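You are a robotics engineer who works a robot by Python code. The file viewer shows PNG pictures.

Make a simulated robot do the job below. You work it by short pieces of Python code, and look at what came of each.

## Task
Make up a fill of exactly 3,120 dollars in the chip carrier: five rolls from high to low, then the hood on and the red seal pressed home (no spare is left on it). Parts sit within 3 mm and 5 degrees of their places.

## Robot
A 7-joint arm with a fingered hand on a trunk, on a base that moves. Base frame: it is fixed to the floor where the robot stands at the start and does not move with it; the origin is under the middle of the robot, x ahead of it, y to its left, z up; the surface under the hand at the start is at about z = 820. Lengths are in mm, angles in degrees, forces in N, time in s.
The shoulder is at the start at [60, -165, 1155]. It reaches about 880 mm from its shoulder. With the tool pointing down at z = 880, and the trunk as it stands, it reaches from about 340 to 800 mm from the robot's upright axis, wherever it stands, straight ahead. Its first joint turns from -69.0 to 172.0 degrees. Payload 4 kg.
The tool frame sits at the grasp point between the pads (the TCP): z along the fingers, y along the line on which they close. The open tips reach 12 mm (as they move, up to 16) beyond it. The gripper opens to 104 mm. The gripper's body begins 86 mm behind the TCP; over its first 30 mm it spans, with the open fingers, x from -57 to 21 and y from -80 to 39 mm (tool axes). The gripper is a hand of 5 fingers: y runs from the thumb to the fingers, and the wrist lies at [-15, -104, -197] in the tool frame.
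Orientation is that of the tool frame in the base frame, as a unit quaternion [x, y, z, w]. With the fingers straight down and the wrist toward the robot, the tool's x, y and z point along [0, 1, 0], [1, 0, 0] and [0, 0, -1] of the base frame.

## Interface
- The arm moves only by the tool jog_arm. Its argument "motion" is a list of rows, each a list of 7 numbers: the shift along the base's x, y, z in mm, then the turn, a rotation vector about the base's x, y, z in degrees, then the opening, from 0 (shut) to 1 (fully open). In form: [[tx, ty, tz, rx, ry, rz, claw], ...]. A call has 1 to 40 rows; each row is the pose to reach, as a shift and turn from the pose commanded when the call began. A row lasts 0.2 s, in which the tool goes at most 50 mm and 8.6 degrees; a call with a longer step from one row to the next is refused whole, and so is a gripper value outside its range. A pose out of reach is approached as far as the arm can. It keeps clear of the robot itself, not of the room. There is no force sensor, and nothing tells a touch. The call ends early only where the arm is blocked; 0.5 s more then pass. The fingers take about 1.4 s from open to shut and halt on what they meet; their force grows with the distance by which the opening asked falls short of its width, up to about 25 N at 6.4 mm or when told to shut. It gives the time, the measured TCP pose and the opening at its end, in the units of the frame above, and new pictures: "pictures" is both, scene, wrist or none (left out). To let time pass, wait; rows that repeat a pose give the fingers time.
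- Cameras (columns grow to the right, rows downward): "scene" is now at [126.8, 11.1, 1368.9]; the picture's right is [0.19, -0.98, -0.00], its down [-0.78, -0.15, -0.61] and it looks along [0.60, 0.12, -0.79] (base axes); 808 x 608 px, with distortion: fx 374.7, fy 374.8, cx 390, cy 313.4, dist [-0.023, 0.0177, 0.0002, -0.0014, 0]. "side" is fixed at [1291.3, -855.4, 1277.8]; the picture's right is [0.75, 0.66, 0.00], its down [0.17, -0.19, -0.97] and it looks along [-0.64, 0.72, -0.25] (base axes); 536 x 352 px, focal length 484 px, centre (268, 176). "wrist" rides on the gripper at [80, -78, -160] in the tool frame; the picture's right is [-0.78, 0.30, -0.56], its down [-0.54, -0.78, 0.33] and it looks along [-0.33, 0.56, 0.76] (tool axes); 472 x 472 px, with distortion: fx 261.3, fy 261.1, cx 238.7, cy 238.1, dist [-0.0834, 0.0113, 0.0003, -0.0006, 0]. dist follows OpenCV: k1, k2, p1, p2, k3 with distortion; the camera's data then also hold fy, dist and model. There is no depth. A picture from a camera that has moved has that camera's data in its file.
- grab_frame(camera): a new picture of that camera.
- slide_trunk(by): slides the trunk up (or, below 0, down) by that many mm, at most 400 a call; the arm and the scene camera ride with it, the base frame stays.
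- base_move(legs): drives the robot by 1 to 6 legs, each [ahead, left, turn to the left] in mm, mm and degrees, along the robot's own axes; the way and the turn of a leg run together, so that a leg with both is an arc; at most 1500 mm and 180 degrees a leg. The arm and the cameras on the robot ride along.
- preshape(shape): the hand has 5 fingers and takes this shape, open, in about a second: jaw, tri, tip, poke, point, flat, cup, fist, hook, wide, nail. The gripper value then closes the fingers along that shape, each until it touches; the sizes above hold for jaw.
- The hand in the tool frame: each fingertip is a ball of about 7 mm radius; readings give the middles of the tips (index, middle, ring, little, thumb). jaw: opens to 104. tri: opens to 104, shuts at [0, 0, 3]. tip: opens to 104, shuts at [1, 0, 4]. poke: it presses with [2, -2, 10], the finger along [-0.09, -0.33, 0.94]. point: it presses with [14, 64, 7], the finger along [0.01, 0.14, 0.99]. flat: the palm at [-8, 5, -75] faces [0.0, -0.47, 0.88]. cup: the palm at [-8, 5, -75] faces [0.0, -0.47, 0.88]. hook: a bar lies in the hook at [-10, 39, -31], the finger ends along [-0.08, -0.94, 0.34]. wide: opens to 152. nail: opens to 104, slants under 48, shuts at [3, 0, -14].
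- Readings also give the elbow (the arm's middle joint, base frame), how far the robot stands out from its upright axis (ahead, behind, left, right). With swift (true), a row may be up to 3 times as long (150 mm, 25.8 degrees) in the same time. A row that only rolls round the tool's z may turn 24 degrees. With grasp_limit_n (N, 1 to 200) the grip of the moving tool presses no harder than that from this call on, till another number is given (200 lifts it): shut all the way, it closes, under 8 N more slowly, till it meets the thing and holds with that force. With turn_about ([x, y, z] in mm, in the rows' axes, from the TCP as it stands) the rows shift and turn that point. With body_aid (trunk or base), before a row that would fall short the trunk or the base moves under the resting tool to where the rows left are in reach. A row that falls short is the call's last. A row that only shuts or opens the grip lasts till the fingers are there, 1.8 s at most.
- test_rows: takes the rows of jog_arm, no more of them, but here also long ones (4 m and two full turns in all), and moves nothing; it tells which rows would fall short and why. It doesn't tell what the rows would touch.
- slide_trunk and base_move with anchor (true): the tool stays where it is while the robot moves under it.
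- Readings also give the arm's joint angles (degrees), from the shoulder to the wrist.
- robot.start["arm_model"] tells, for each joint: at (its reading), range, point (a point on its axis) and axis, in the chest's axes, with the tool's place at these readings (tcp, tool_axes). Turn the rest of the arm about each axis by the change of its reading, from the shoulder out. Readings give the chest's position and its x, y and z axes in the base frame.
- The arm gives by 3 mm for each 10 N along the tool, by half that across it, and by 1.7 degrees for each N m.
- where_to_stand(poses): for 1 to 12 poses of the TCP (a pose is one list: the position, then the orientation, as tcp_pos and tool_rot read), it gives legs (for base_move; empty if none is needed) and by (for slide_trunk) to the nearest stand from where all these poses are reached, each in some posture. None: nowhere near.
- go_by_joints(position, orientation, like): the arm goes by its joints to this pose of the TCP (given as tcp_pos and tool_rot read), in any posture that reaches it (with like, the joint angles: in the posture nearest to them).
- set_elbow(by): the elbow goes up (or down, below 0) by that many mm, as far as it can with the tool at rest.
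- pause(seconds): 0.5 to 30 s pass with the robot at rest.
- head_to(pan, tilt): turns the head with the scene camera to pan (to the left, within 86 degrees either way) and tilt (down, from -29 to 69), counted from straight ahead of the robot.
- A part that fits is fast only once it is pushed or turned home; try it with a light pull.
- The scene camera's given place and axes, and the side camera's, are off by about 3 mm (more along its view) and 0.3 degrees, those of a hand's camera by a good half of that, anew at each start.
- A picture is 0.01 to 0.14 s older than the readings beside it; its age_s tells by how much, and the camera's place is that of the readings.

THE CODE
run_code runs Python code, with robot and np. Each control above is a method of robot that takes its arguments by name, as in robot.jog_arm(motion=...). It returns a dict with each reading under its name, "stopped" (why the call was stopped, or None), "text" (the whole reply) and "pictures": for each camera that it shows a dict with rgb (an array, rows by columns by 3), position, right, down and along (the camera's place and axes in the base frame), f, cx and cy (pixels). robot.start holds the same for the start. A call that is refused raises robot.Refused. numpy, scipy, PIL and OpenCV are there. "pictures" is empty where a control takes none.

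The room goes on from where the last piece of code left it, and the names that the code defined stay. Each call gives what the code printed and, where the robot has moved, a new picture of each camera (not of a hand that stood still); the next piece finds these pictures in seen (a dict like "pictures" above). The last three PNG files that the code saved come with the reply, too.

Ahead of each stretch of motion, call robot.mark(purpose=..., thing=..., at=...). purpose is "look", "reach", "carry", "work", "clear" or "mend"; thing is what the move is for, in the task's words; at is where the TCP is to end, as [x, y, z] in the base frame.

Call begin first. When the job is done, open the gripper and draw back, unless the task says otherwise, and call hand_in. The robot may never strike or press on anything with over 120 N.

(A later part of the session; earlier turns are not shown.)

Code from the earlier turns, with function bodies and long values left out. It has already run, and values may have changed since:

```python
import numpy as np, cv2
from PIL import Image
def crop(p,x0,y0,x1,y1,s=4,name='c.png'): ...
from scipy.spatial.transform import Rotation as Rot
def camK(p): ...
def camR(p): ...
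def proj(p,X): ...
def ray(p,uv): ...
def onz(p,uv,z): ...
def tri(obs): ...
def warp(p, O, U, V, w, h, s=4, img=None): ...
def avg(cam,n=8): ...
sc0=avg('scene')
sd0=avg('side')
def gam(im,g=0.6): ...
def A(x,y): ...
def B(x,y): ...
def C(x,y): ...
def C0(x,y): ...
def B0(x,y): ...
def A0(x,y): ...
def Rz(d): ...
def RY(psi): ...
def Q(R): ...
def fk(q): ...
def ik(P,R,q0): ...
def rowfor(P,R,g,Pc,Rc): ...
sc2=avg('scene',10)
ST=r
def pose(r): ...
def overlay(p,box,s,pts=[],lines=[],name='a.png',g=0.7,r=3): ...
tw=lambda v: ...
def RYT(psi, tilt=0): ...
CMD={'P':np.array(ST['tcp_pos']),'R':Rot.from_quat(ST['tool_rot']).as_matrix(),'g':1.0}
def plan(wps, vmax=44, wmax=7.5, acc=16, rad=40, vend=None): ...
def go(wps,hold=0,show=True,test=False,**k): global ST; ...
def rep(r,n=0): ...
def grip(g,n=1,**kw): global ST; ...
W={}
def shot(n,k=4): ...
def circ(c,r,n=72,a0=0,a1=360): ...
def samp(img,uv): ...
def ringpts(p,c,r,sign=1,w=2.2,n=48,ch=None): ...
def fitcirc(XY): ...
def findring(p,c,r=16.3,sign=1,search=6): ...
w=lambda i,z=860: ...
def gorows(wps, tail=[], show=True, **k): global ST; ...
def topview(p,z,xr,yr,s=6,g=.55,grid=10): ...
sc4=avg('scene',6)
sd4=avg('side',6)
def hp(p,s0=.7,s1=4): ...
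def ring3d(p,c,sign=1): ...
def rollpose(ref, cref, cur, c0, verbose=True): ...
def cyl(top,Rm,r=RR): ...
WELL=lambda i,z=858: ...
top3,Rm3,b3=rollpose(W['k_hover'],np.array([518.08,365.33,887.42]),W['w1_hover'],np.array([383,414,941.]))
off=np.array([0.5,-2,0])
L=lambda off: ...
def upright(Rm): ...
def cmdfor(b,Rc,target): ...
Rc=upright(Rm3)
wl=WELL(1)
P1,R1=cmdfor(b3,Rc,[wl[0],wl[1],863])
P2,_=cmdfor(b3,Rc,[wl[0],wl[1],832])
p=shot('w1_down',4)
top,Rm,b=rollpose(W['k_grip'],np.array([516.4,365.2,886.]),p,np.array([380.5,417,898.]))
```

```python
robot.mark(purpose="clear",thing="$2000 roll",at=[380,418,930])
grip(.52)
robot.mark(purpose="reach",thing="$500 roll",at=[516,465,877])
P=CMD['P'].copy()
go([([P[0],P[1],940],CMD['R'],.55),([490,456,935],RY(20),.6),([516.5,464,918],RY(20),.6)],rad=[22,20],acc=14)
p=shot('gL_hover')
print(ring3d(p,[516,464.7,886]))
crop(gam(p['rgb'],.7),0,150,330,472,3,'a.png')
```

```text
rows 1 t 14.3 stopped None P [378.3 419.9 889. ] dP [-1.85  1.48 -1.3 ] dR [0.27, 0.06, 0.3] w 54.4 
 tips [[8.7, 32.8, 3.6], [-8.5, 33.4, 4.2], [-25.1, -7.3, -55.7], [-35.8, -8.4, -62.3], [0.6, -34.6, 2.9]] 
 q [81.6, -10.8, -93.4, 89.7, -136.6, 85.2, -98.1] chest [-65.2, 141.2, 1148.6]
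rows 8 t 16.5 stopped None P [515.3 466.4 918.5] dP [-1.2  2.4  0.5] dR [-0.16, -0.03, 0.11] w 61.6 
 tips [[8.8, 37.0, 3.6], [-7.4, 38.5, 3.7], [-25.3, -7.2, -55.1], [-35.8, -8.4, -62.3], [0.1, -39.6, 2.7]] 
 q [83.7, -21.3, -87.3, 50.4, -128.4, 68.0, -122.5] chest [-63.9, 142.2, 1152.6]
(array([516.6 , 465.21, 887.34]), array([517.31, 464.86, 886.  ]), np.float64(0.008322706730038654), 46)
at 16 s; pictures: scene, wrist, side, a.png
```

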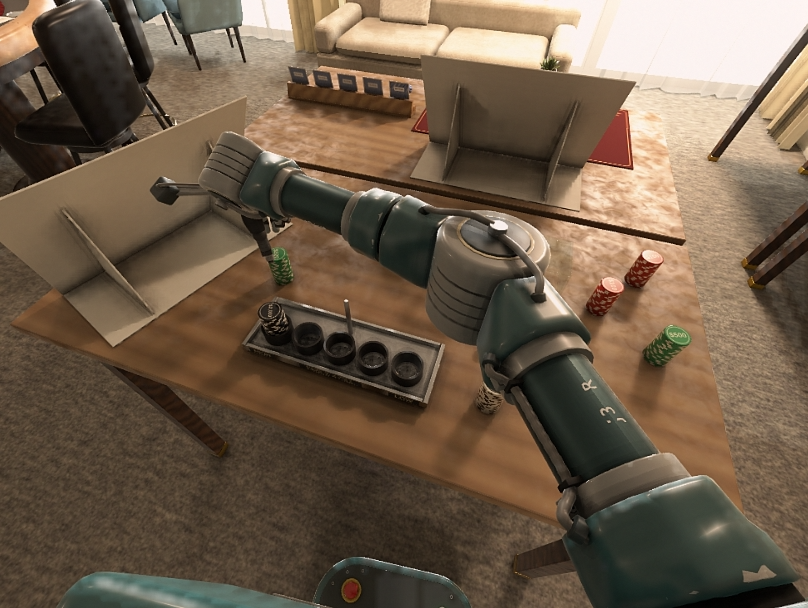

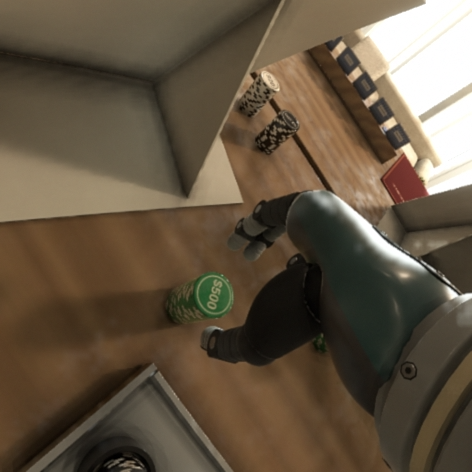

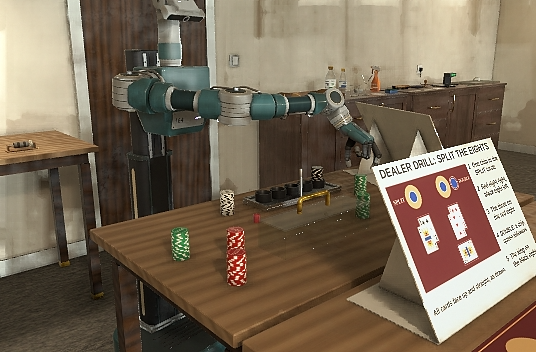

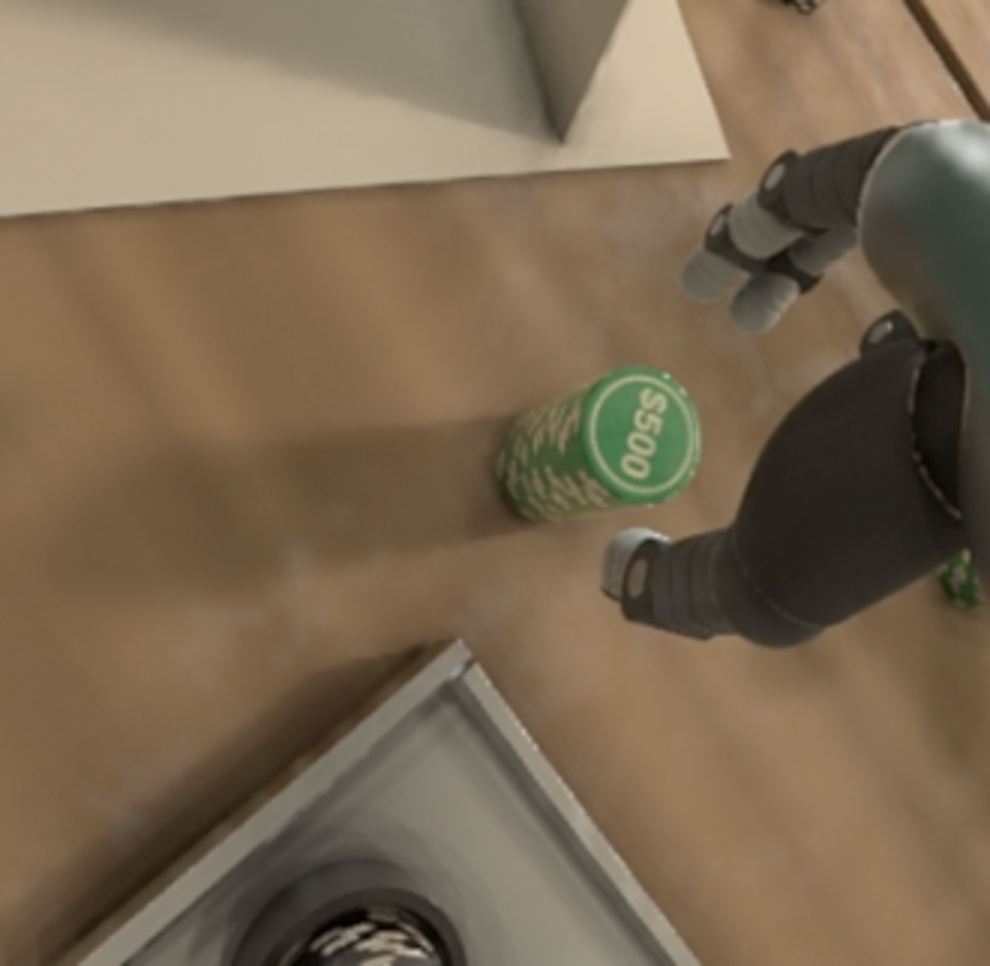

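```python
def pick(c,R,off=(-2,-.7),z=876.5,lim=18):
    dP=pose(ST)[0]-CMD['P']
    tgt=np.array([c[0],c[1],z])-R@[off[0],off[1],0]-dP
    return gorows([(tgt+[0,0,20],R,.56),(tgt,R,.52)],tail=[0.,0.],rad=12,acc=11,grasp_limit_n=lim)
def inhand(X,p=None):
    P,R=pose(ST if p is None else p['st']); return R.T@(X-P)
pick([517,465],RY(20))
p=shot('gL_grip')
cref=ring3d(W['gL_hover'],[516,464.7,886])[0]
top,Rm,b=rollpose(W['gL_hover'],cref,p,cref); print(inhand(top),inhand(b),ring3d(p,cref))
overlay(p,(150,220,300,370),6,[],cyl(top,Rm),'a.png')
```

```text
rows 6 t 19.9 stopped None P [517.8 467.5 875.6] dP [-0.37  2.78 -0.4 ] dR [-0.07, -0.09, 0.11] w 31.6 
 tips [[8.8, 21.1, 3.7], [-7.8, 23.2, 3.9], [-25.3, -6.2, -63.9], [-36.5, -5.6, -69.5], [-0.2, -24.9, 3.1]] 
 q [80.0, -21.9, -90.4, 48.0, -130.3, 64.1, -121.5] chest [-63.7, 142.4, 1152.6]
top [516.79 464.23 887.68] tilt [0.92 0.49] yaw -0.4 bottom [516.22 465.29 821.69] rms side/top 0.41 0.97
[ -2.74  -2.06 -12.08] [-1.45 -2.3  53.91] (array([516.93, 464.15, 887.5 ]), array([517.03, 464.09, 887.34]), np.float64(0.010031822086719266), 40)
at 20 s; pictures: scene, wrist, side, a.png
```

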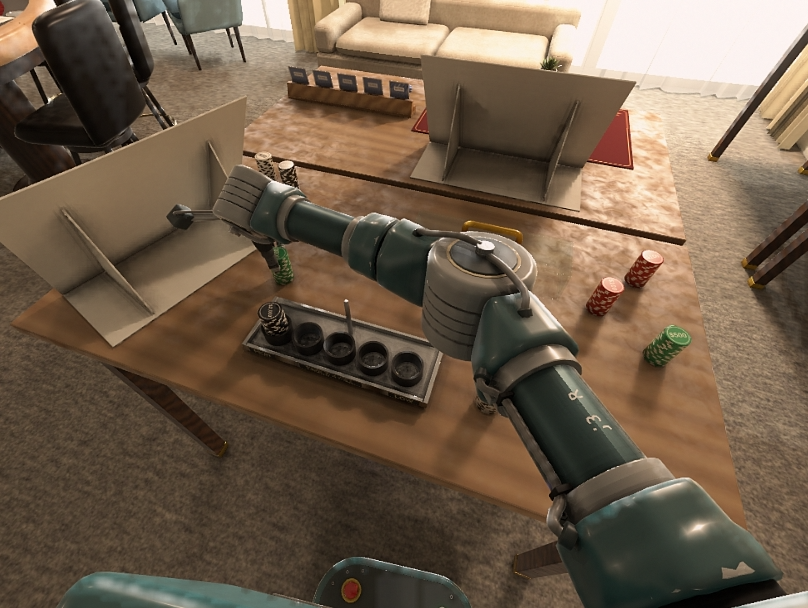

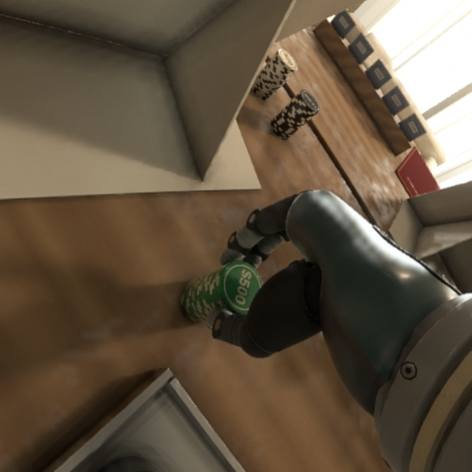

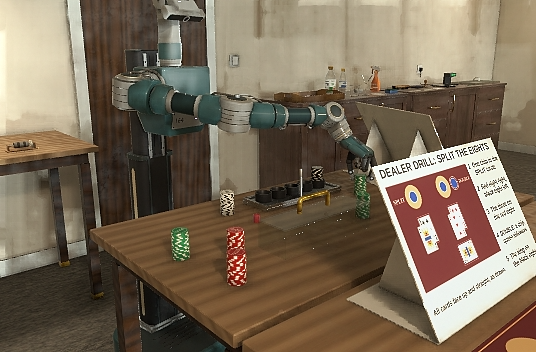

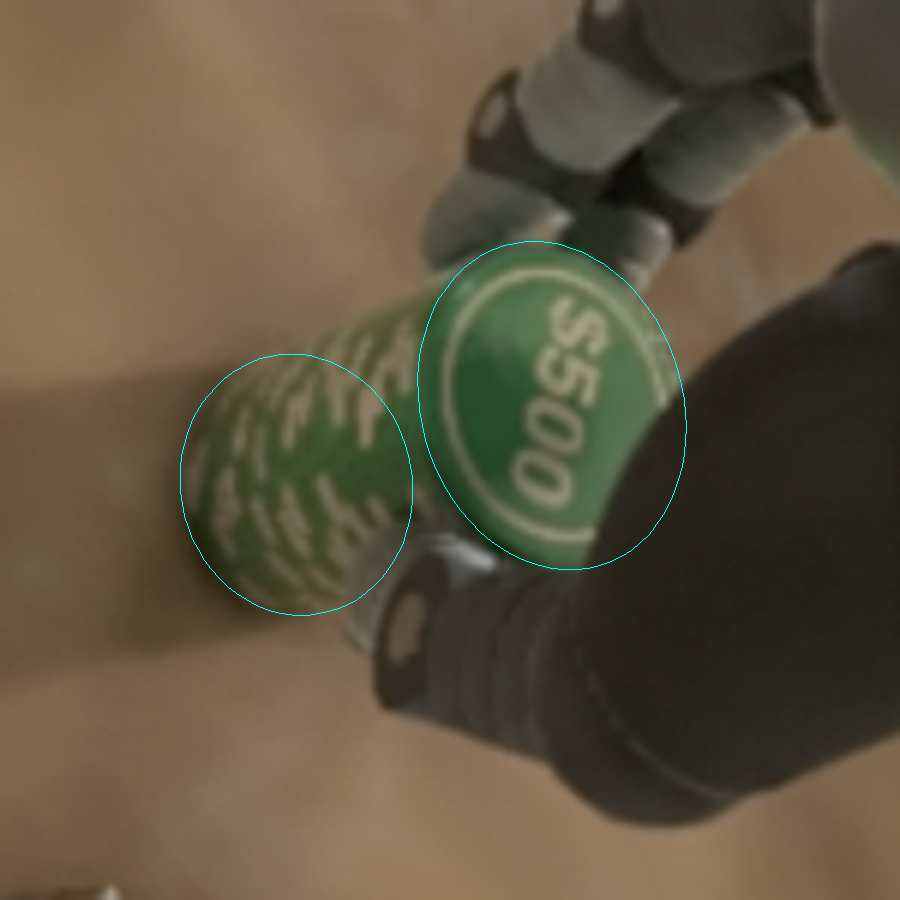

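```python
robot.mark(purpose="carry",thing="$500 roll",at=[374,362,888])
P=CMD['P'].copy()
go([([P[0],P[1],938],RY(20),0),([450,368,940],RY(18),0),([374.5,360.5,929],RY(17),0)],rad=[40,50],acc=14)
p=shot('w2_hover',6)
cg=ring3d(W['gL_grip'],cref)[0]
def guess(): P,R=pose(ST); return P+R@[-3,-1,-10]
top,Rm,b=rollpose(W['gL_hover'],cref,p,guess()); print(inhand(top),inhand(b),ring3d(p,top))
wells=lambda off=(0,0,0):[(circ(WELL(i)+off,rr),(255,255,0)) for i in(1,2,3,4,5) for rr in(21.8,25.3)]
overlay(p,(110,200,320,450),5,[],cyl(top,Rm)+wells(),'a.png',g=.55)
```

```text
rows 9 t 22.8 stopped None P [374.2 361.8 929.2] dP [-0.3  1.3  0.2] dR [0.07, 0.09, 0.15] w 29.3 
 tips [[8.8, 21.1, 3.7], [-7.8, 23.2, 3.9], [-25.4, -5.2, -65.4], [-37.0, -5.8, -70.0], [0.4, -24.0, 3.2]] 
 q [84.2, -0.6, -88.6, 102.7, -132.2, 89.6, -94.8] chest [-65.9, 142.2, 1147.3]
top [374.42 358.69 939.01] tilt [2.15 0.51] yaw 0.7 bottom [373.83 361.17 873.06] rms side/top 0.86 0.97
[-3.02 -0.72 -9.82] [-0.59 -0.47 56.14] (array([374.87, 358.39, 938.48]), array([374.53, 358.59, 939.01]), np.float64(0.08668416264005252), 37)
at 23 s; pictures: scene, wrist, side, a.png
```

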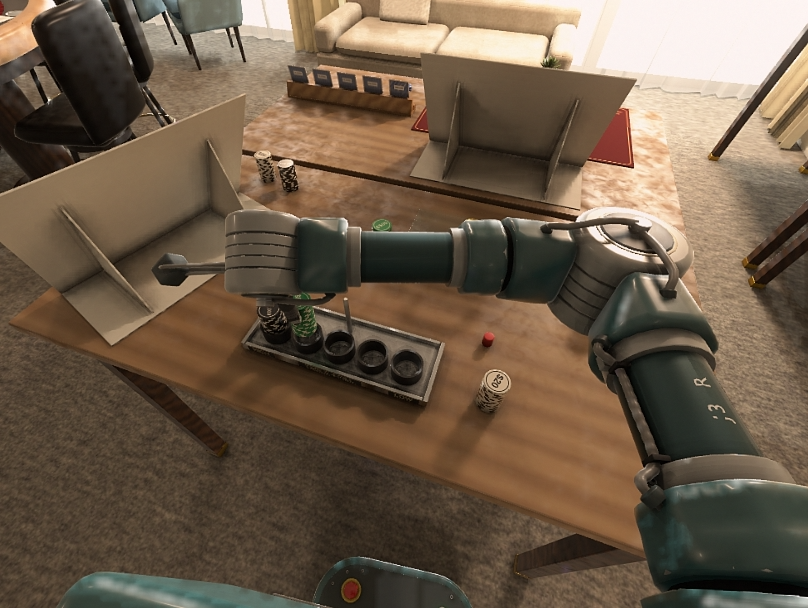

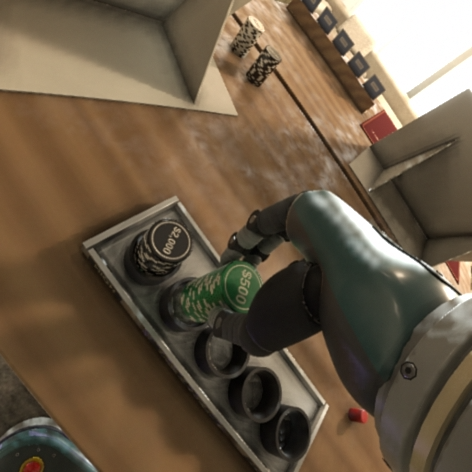

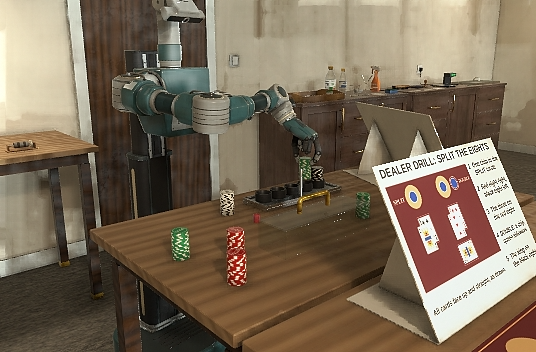

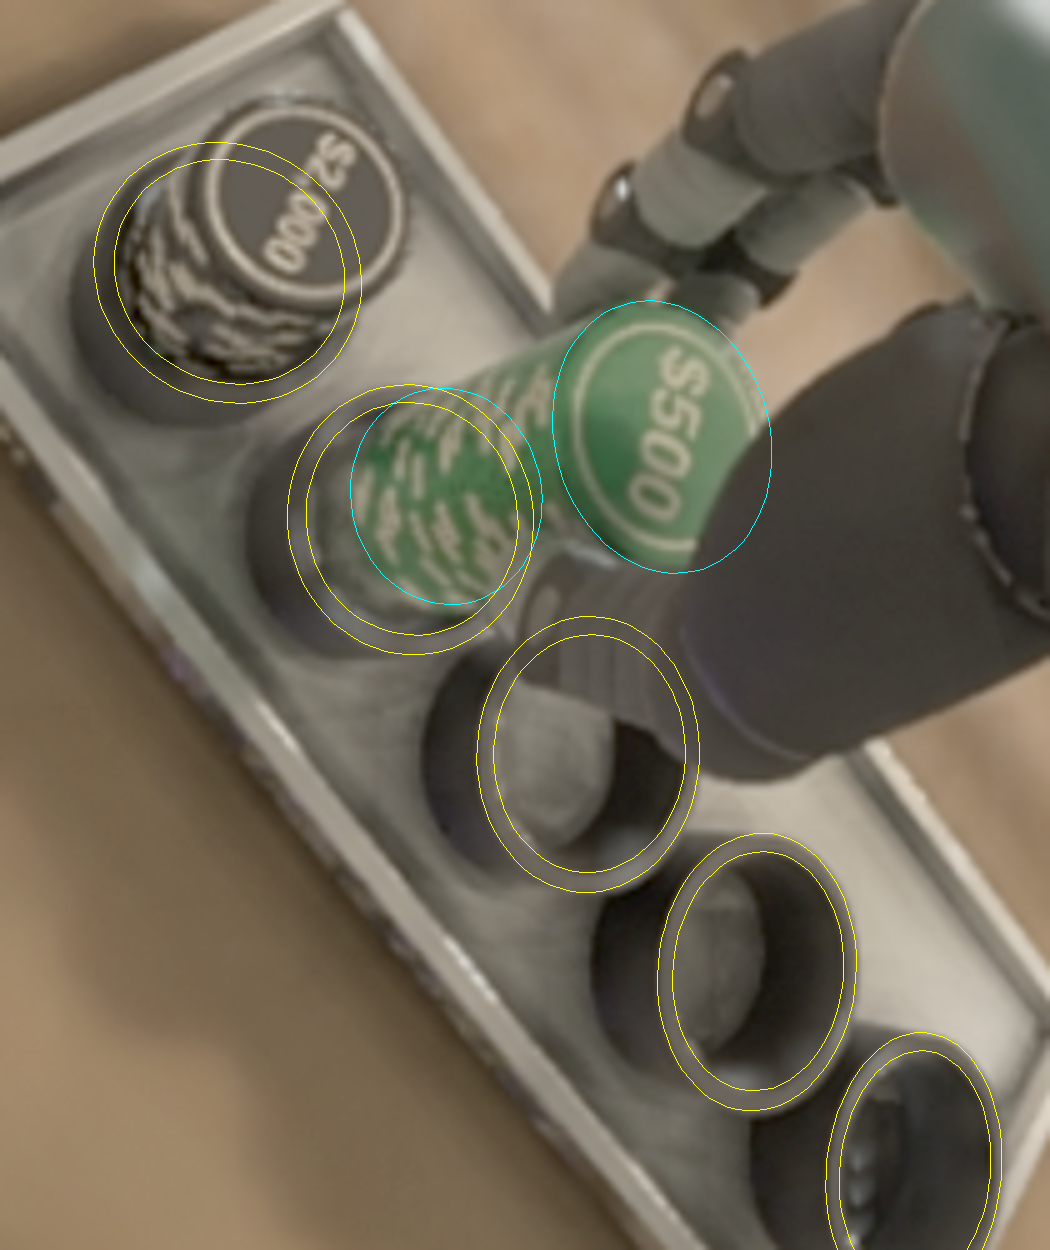

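```python
def place(i,b,Rm,off=(0,0,0),zb=832.5):
    Rc=upright(Rm); wl=WELL(i)+off
    P1,R1=cmdfor(b,Rc,[wl[0],wl[1],863]); P2,_=cmdfor(b,Rc,[wl[0],wl[1],zb])
    go([(P1,R1,0),(P2,R1,0)],rad=3,vmax=11,wmax=2.5,acc=7,vend=4)
    p=shot('w%d_down'%i,4); print('top',ring3d(p,WELL(i,898),sign=-1 if i==5 else 1))
    return p
p=place(2,b,Rm,off=np.array([.2,0,0]))
print(ring3d(p,WELL(1,898)))
overlay(p,(110,200,320,450),4,[],wells(),'a.png',g=.55)
```

```text
rows 6 t 24.6 stopped None P [371.3 362.3 889.5] dP [-1.61  1.11  1.12] dR [-0.07, 0.01, 0.15] w 29.3 
 tips [[8.8, 21.1, 3.7], [-7.8, 23.2, 3.9], [-25.4, -5.2, -65.4], [-37.0, -5.8, -70.0], [0.4, -24.0, 3.2]] 
 q [81.1, -2.0, -92.9, 101.0, -136.3, 88.8, -94.1] chest [-66.3, 143.0, 1149.0]
top (array([371.66, 358.88, 898.2 ]), array([371.79, 358.79, 898.  ]), np.float64(0.02414647442072937), 40)
(array([378.42, 417.23, 897.68]), array([378.2 , 417.24, 898.  ]), np.float64(0.006716491716580286), 48)
at 25 s; pictures: scene, wrist, side, a.png
```

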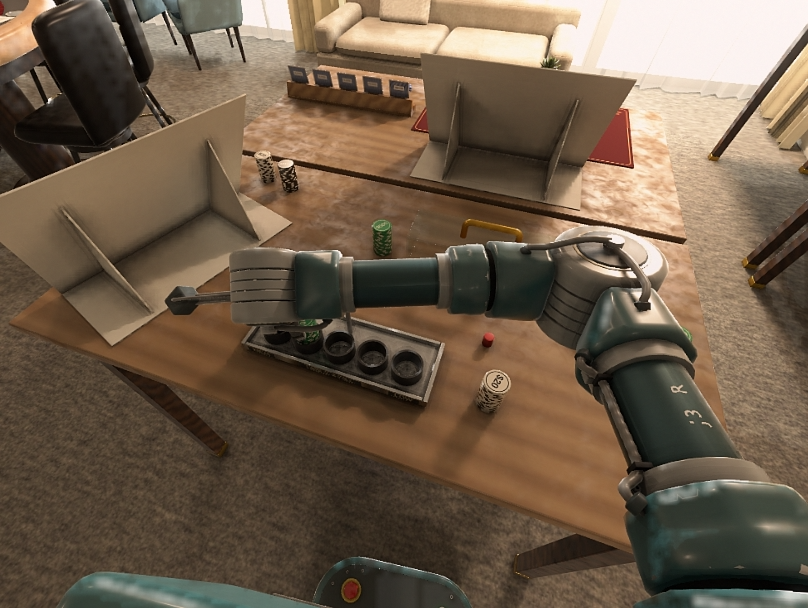

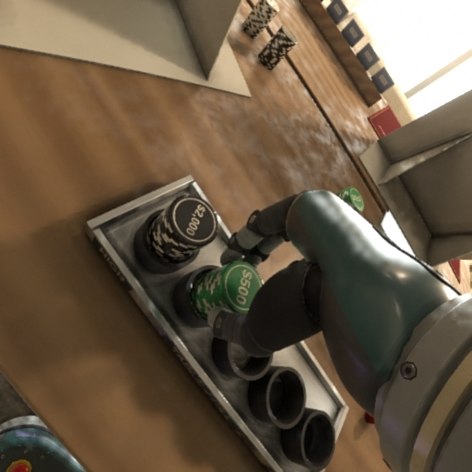

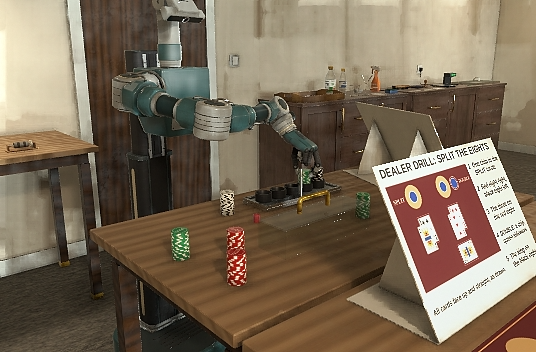

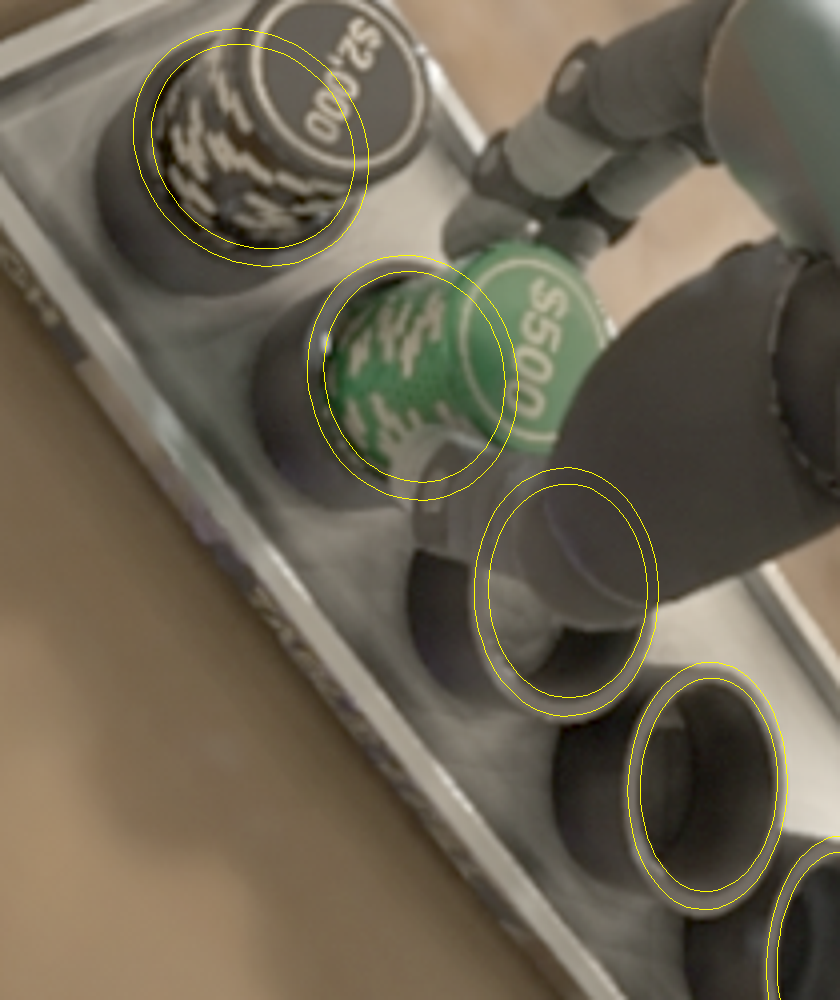

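```python
robot.mark(purpose="clear",thing="$500 roll",at=[372,361,935])
grip(.5)
robot.mark(purpose="reach",thing="second $500 roll",at=[630,287,877])
P=CMD['P'].copy()
go([([P[0],P[1],945],CMD['R'],.52),([590,298,945],RY(-12),.6),([630.5,286,918],RY(-15),.6)],rad=[22,30],acc=14)
p=shot('gM_hover')
cref,cc,e,n=ring3d(p,[630,286,886]);print(cref,cc,e,n)
crop(gam(p['rgb'],.7),100,150,400,472,3,'a.png')
```

```text
rows 1 t 26.3 stopped None P [371.3 361.8 889.2] dP [-1.61  0.61  0.82] dR [-0.07, 0.01, 0.15] w 52.3 
 tips [[8.4, 33.4, 3.6], [-9.2, 33.0, 3.7], [-24.9, -6.7, -55.9], [-35.8, -8.4, -62.0], [0.1, -33.6, 2.6]] 
 q [81.1, -1.9, -92.9, 101.0, -136.3, 88.8, -94.1] chest [-66.6, 142.8, 1149.0]
rows 11 t 29.0 stopped None P [629.8 287.5 916.9] dP [-0.7  1.5 -1.1] dR [0.02, 0.16, 0.05] w 62.3 
 tips [[8.6, 37.6, 4.3], [-8.9, 38.4, 4.0], [-25.5, -6.9, -54.8], [-37.2, -8.7, -61.2], [-0.9, -39.4, 2.8]] 
 q [86.3, -8.7, -88.1, 46.7, -129.8, 77.6, -105.5] chest [-64.6, 141.8, 1143.9]
[632.08 289.06 886.26] [632.16 288.93 886.  ] 0.0053846177993346345 48
at 29 s; pictures: scene, wrist, side, a.png
```

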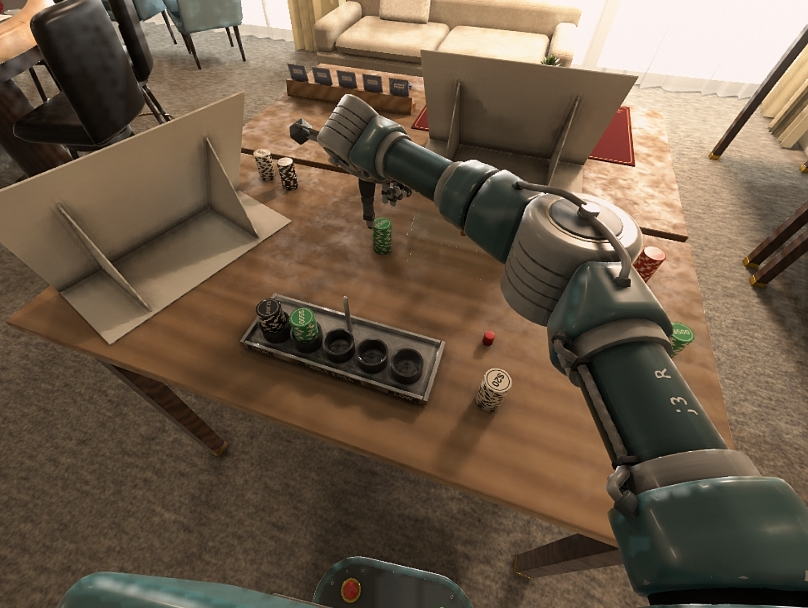

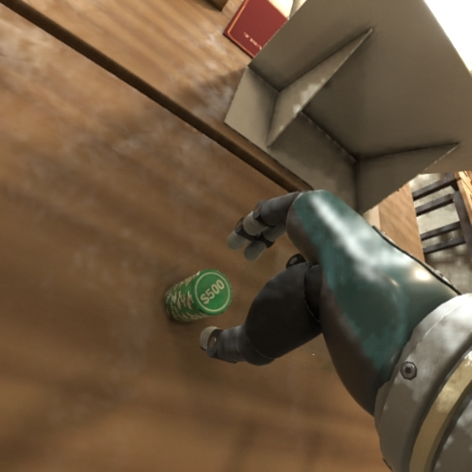

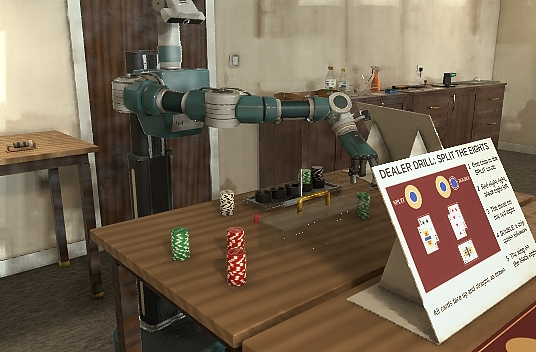

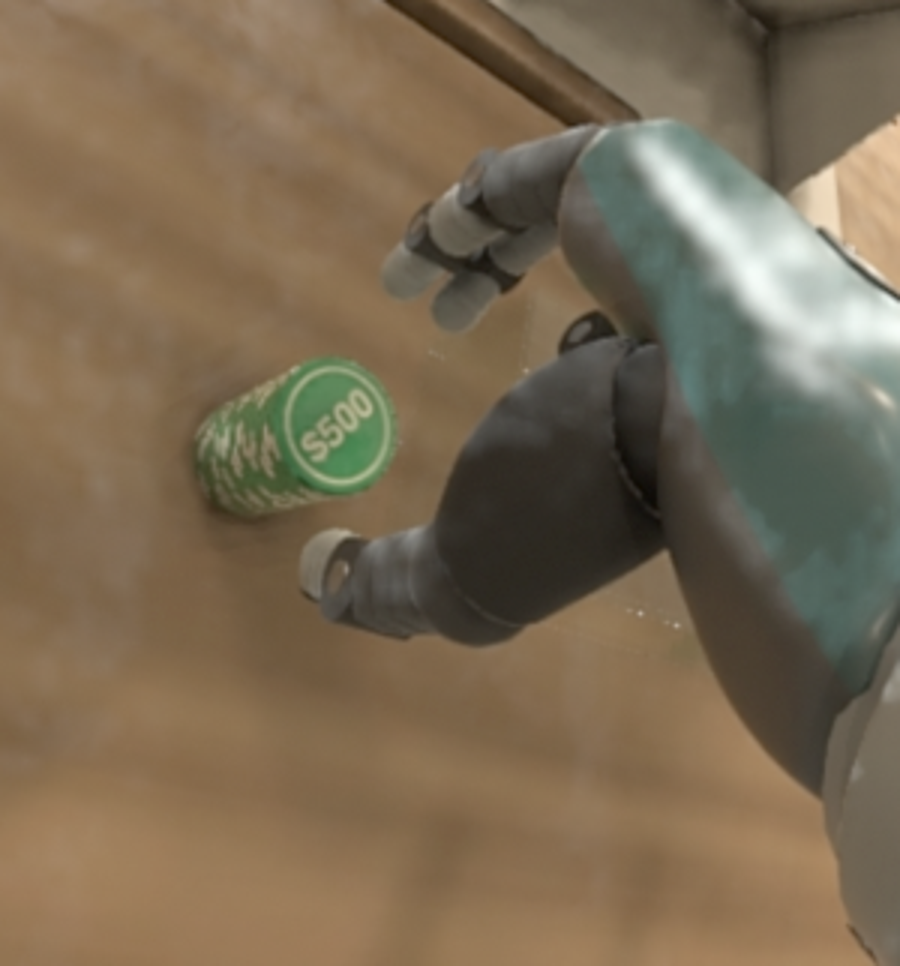

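```python
pick([632.1,289],RY(-15),off=(-2,0))
p=shot('gM_grip')
top,Rm,b=rollpose(W['gM_hover'],cref,p,cref); print(inhand(top),inhand(b),ring3d(p,cref))
P=CMD['P'].copy()
wp=[([P[0],P[1],935],RY(-15),0),([520,296,1000],RY(-30),0),([366,302,1003],RY(-54),0),([366,302,931],RY(-55),0)]
go(wp,rad=[30,60,32],acc=14,test=True)
rows,_=plan(wp,rad=[30,60,32],acc=14); print(rows[:,:3]+CMD['P'])
```

```text
rows 6 t 32.2 stopped None P [633.  289.  878.4] dP [-0.32 -0.43  0.8 ] dR [0.0, 0.0, 0.05] w 30.7 
 tips [[9.2, 19.9, 3.8], [-9.6, 23.2, 3.7], [-24.6, -7.0, -62.7], [-36.4, -6.5, -69.1], [0.1, -24.6, 3.1]] 
 q [83.0, -10.3, -90.3, 43.2, -131.3, 73.7, -104.7] chest [-64.6, 142.0, 1143.8]
top [632.19 287.25 888.  ] tilt [0.41 0.47] yaw -0.1 bottom [631.64 287.71 822.  ] rms side/top 0.6 0.85
[-1.9  -0.33 -9.6 ] [-1.59 -0.98 56.4 ] (array([632.24, 287.06, 887.71]), array([632.74, 286.11, 886.26]), np.float64(0.010543233981737288), 39)
12 every row is in reach
[[ 633.32  289.43  887.19]
 [ 633.06  289.45  910.49]
 [ 617.22  290.37  942.87]
 [ 580.55  292.49  965.27]
 [ 542.18  294.62  984.65]
 [ 500.98  296.62  996.84]
 [ 458.22  298.41 1001.2 ]
 [ 415.18  300.08 1002.04]
 [ 373.97  301.69  994.82]
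 [ 366.    302.    961.15]
 [ 366.    302.    939.22]
 [ 366.    302.    931.  ]]
at 32 s; pictures: scene, wrist, side
```

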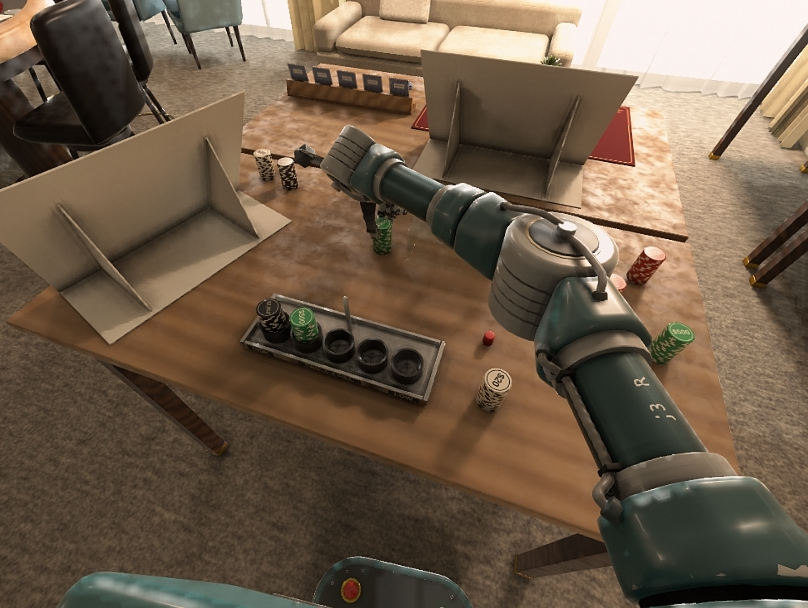

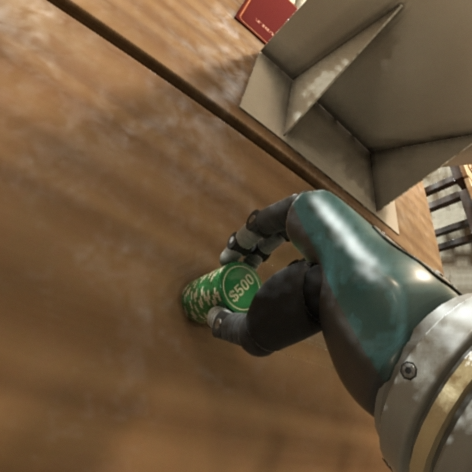

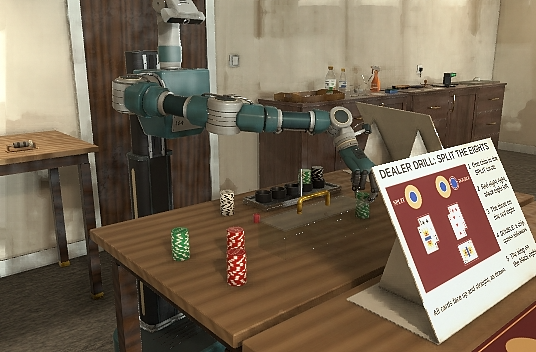

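```python
robot.mark(purpose="carry",thing="second $500 roll",at=[365,302,889])
go(wp,rad=[30,60,32],acc=14,vmax=40,vend=11)
p=shot('w3_hover',6)
top,Rm,b=rollpose(W['gM_hover'],cref,p,guess()); print(inhand(top),inhand(b),ring3d(p,top))
print(ring3d(p,WELL(1,898)),ring3d(p,WELL(2,898)))
overlay(p,(40,200,320,450),4.5,[],cyl(top,Rm)+wells(),'a.png',g=.55)
```

```text
rows 13 t 35.3 stopped None P [365.5 304.3 931.3] dP [-0.5  2.3  0.3] dR [-0.43, 0.22, 0.17] w 29.3 
 tips [[9.2, 19.9, 3.8], [-9.6, 23.2, 3.7], [-25.2, -3.7, -65.0], [-37.6, -5.9, -69.8], [1.4, -23.0, 2.5]] 
 q [97.0, -12.0, -98.9, 87.7, -99.7, 113.3, -28.8] chest [-65.8, 141.6, 1146.2]
top [363.64 301.87 939.09] tilt [ 1.5  -1.38] yaw 0.5 bottom [365.22 303.6  873.13] rms side/top 0.9 0.7
[-2.98  0.94 -7.77] [-0.19  0.18 58.17] (array([363.49, 301.36, 938.47]), array([363.59, 301.82, 939.09]), np.float64(0.10540377416606717), 42)
(array([381.47, 417.39, 898.79]), array([381.45, 417.4 , 898.  ]), np.float64(0.007837330954968635), 48) (array([374.  , 359.42, 898.72]), array([373.95, 359.22, 898.  ]), np.float64(0.01196943441584608), 48)
at 35 s; pictures: scene, wrist, side, a.png
```

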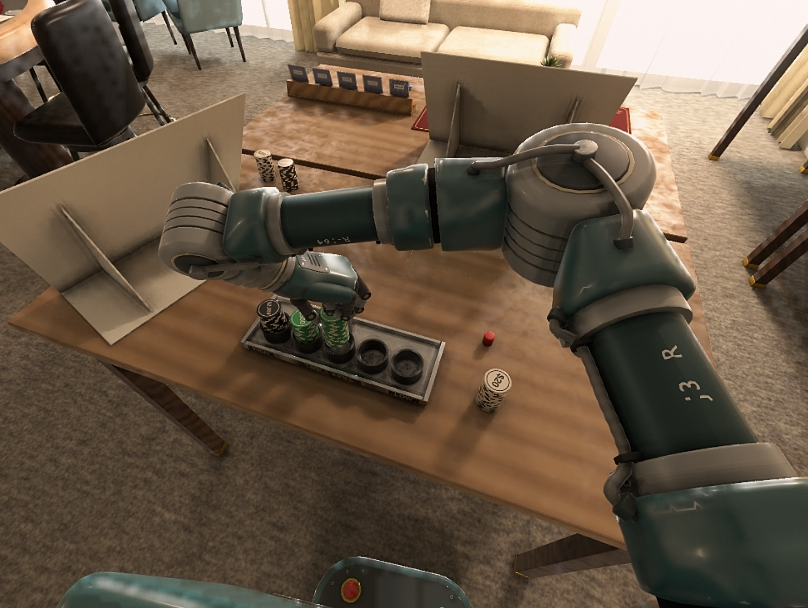

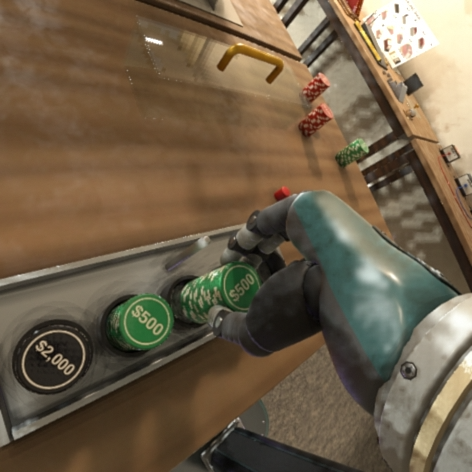

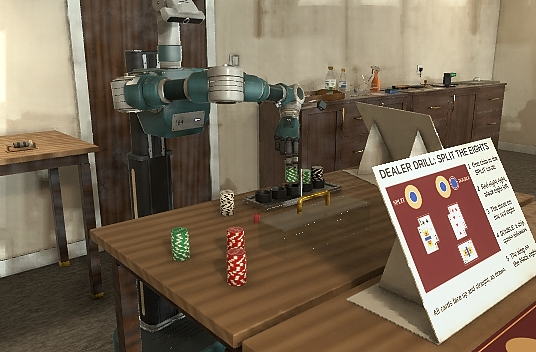

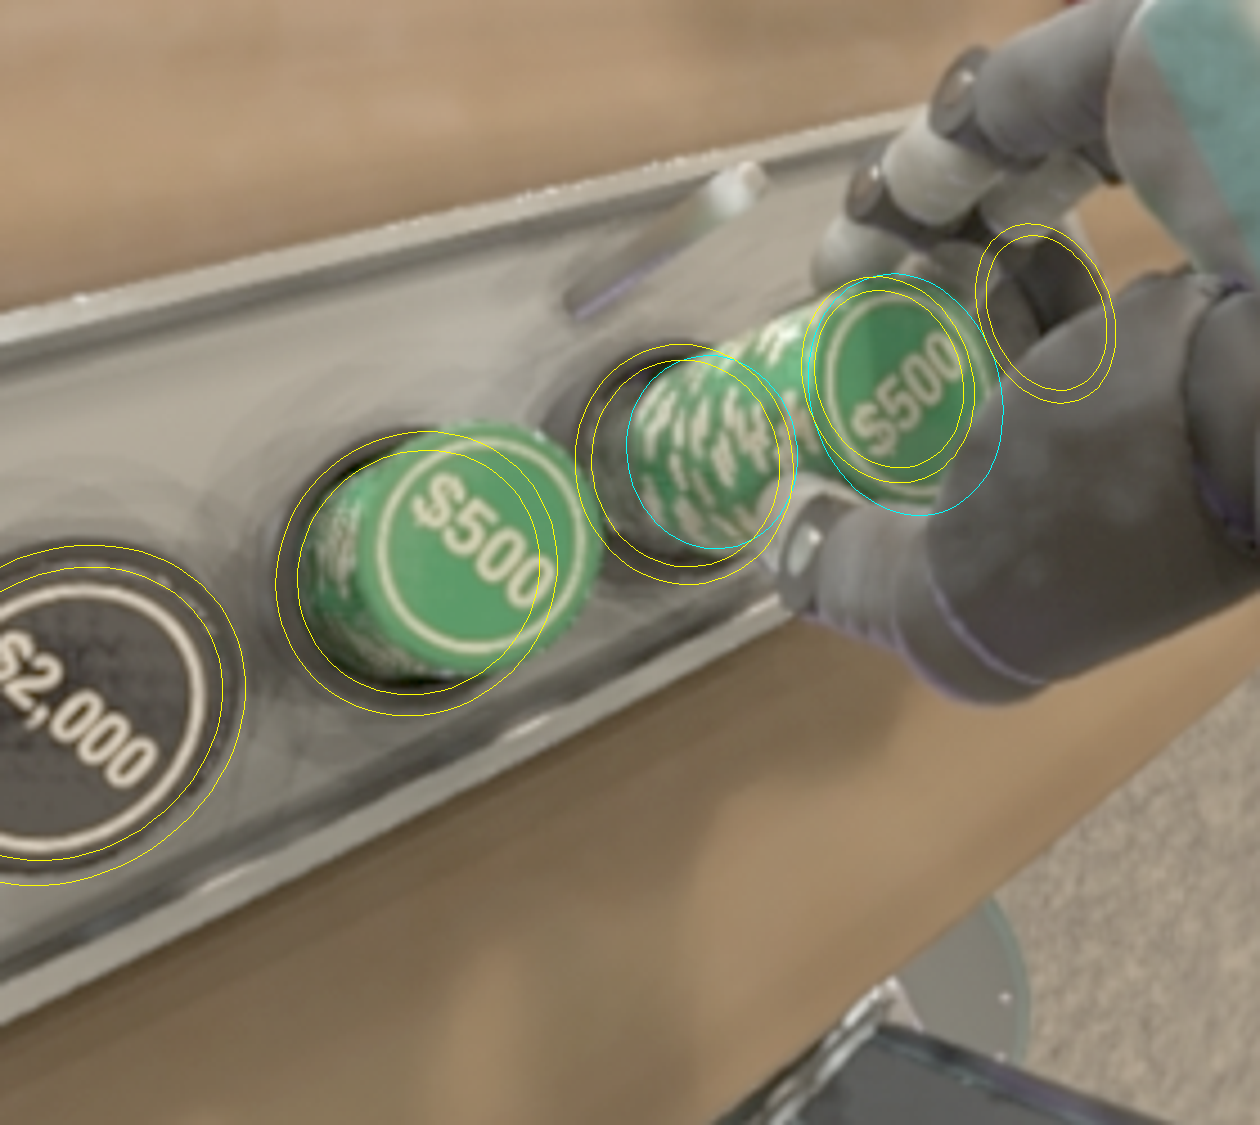

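```python
im=topview(p,858.5,(320,430),(230,450),6)
for i in (1,2,3):
    for rr in (21.8,25.3):
        c=WELL(i)+[1.9,.3,0]; cv2.circle(im,(int((450-c[1])*6*16),int((430-c[0])*6*16)),int(rr*6*16),(255,255,0),1,cv2.LINE_AA,4)
Image.fromarray(im).save('a.png')
Rc=upright(Rm); wl=WELL(3)+[1.9,.3,0]
P1,R1=cmdfor(b,Rc,[wl[0],wl[1],863]); P2,_=cmdfor(b,Rc,[wl[0],wl[1],833])
go([(P1,R1,0),(P2,R1,0)],rad=3,vmax=11,wmax=2.5,acc=7,vend=4,test=True)
print(tri([(p,(40+740/4.5,200+183/4.5)),(W['w1_hover'],(322,370))]))
```

```text
6 every row is in reach
(array([407.06, 296.4 , 917.36]), [array([ 1.7, -0.1]), array([-1. , -1.3])])
at 35 s; pictures: scene, wrist, side, a.png
```

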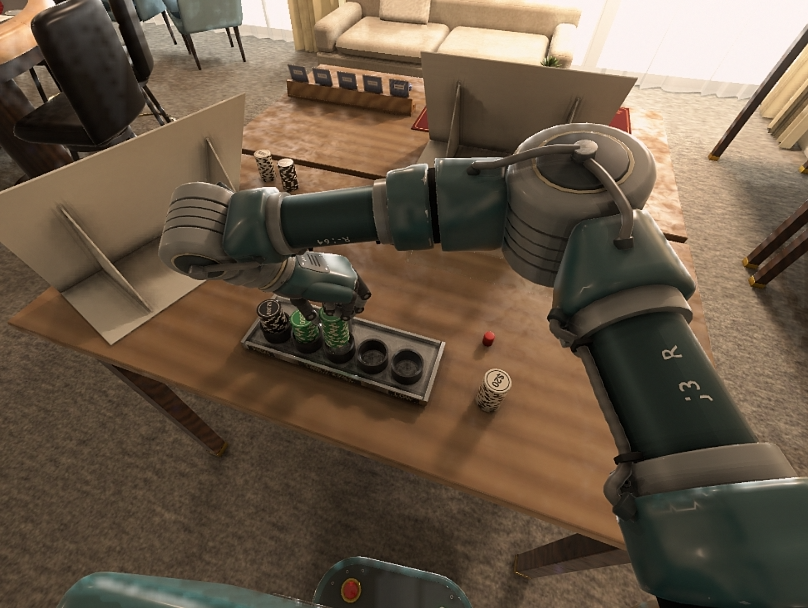

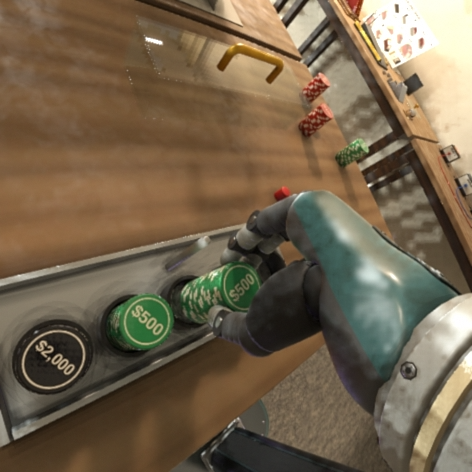

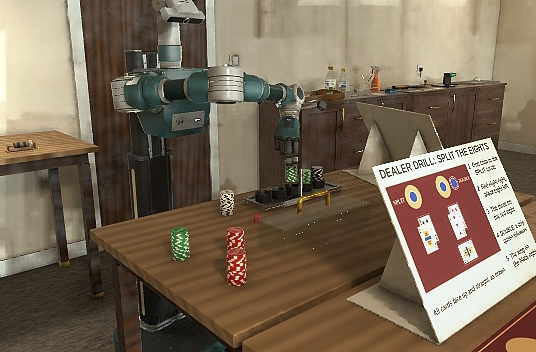

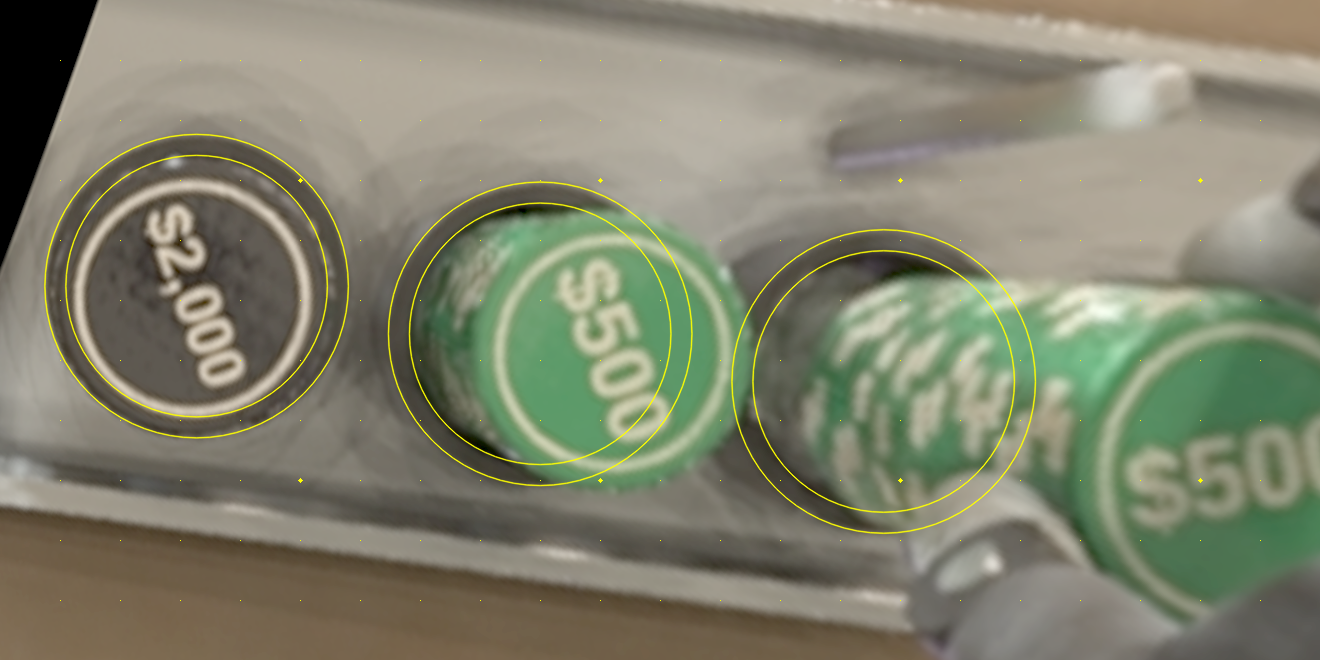

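```python
p=place(3,b,Rm,off=np.array([1.7,0.1,0]),zb=833)
print(ring3d(p,WELL(1,898)),ring3d(p,WELL(2,898)))
overlay(p,(40,200,320,450),4,[],wells([1.9,.3,0]),'a.png',g=.55)
```

```text
rows 6 t 36.8 stopped None P [368.2 304.3 891.4] dP [-0.27  1.78  0.6 ] dR [0.0, -0.04, 0.17] w 29.3 
 tips [[9.2, 19.9, 3.8], [-9.6, 23.2, 3.7], [-25.2, -3.7, -65.0], [-37.6, -5.9, -69.8], [0.0, -24.8, 2.8]] 
 q [91.2, -12.8, -100.4, 85.1, -104.3, 113.5, -30.0] chest [-66.2, 142.3, 1144.7]
top (array([363.85, 301.75, 899.14]), array([363.64, 300.86, 898.  ]), np.float64(0.08383858610191375), 41)
(array([380.24, 416.7 , 898.39]), array([380.21, 416.7 , 898.  ]), np.float64(6.353317871798936e-11), 48) (array([372.75, 358.77, 898.34]), array([372.7 , 358.64, 898.  ]), np.float64(0.0018961214572676965), 48)
at 37 s; pictures: scene, wrist, side, a.png
```

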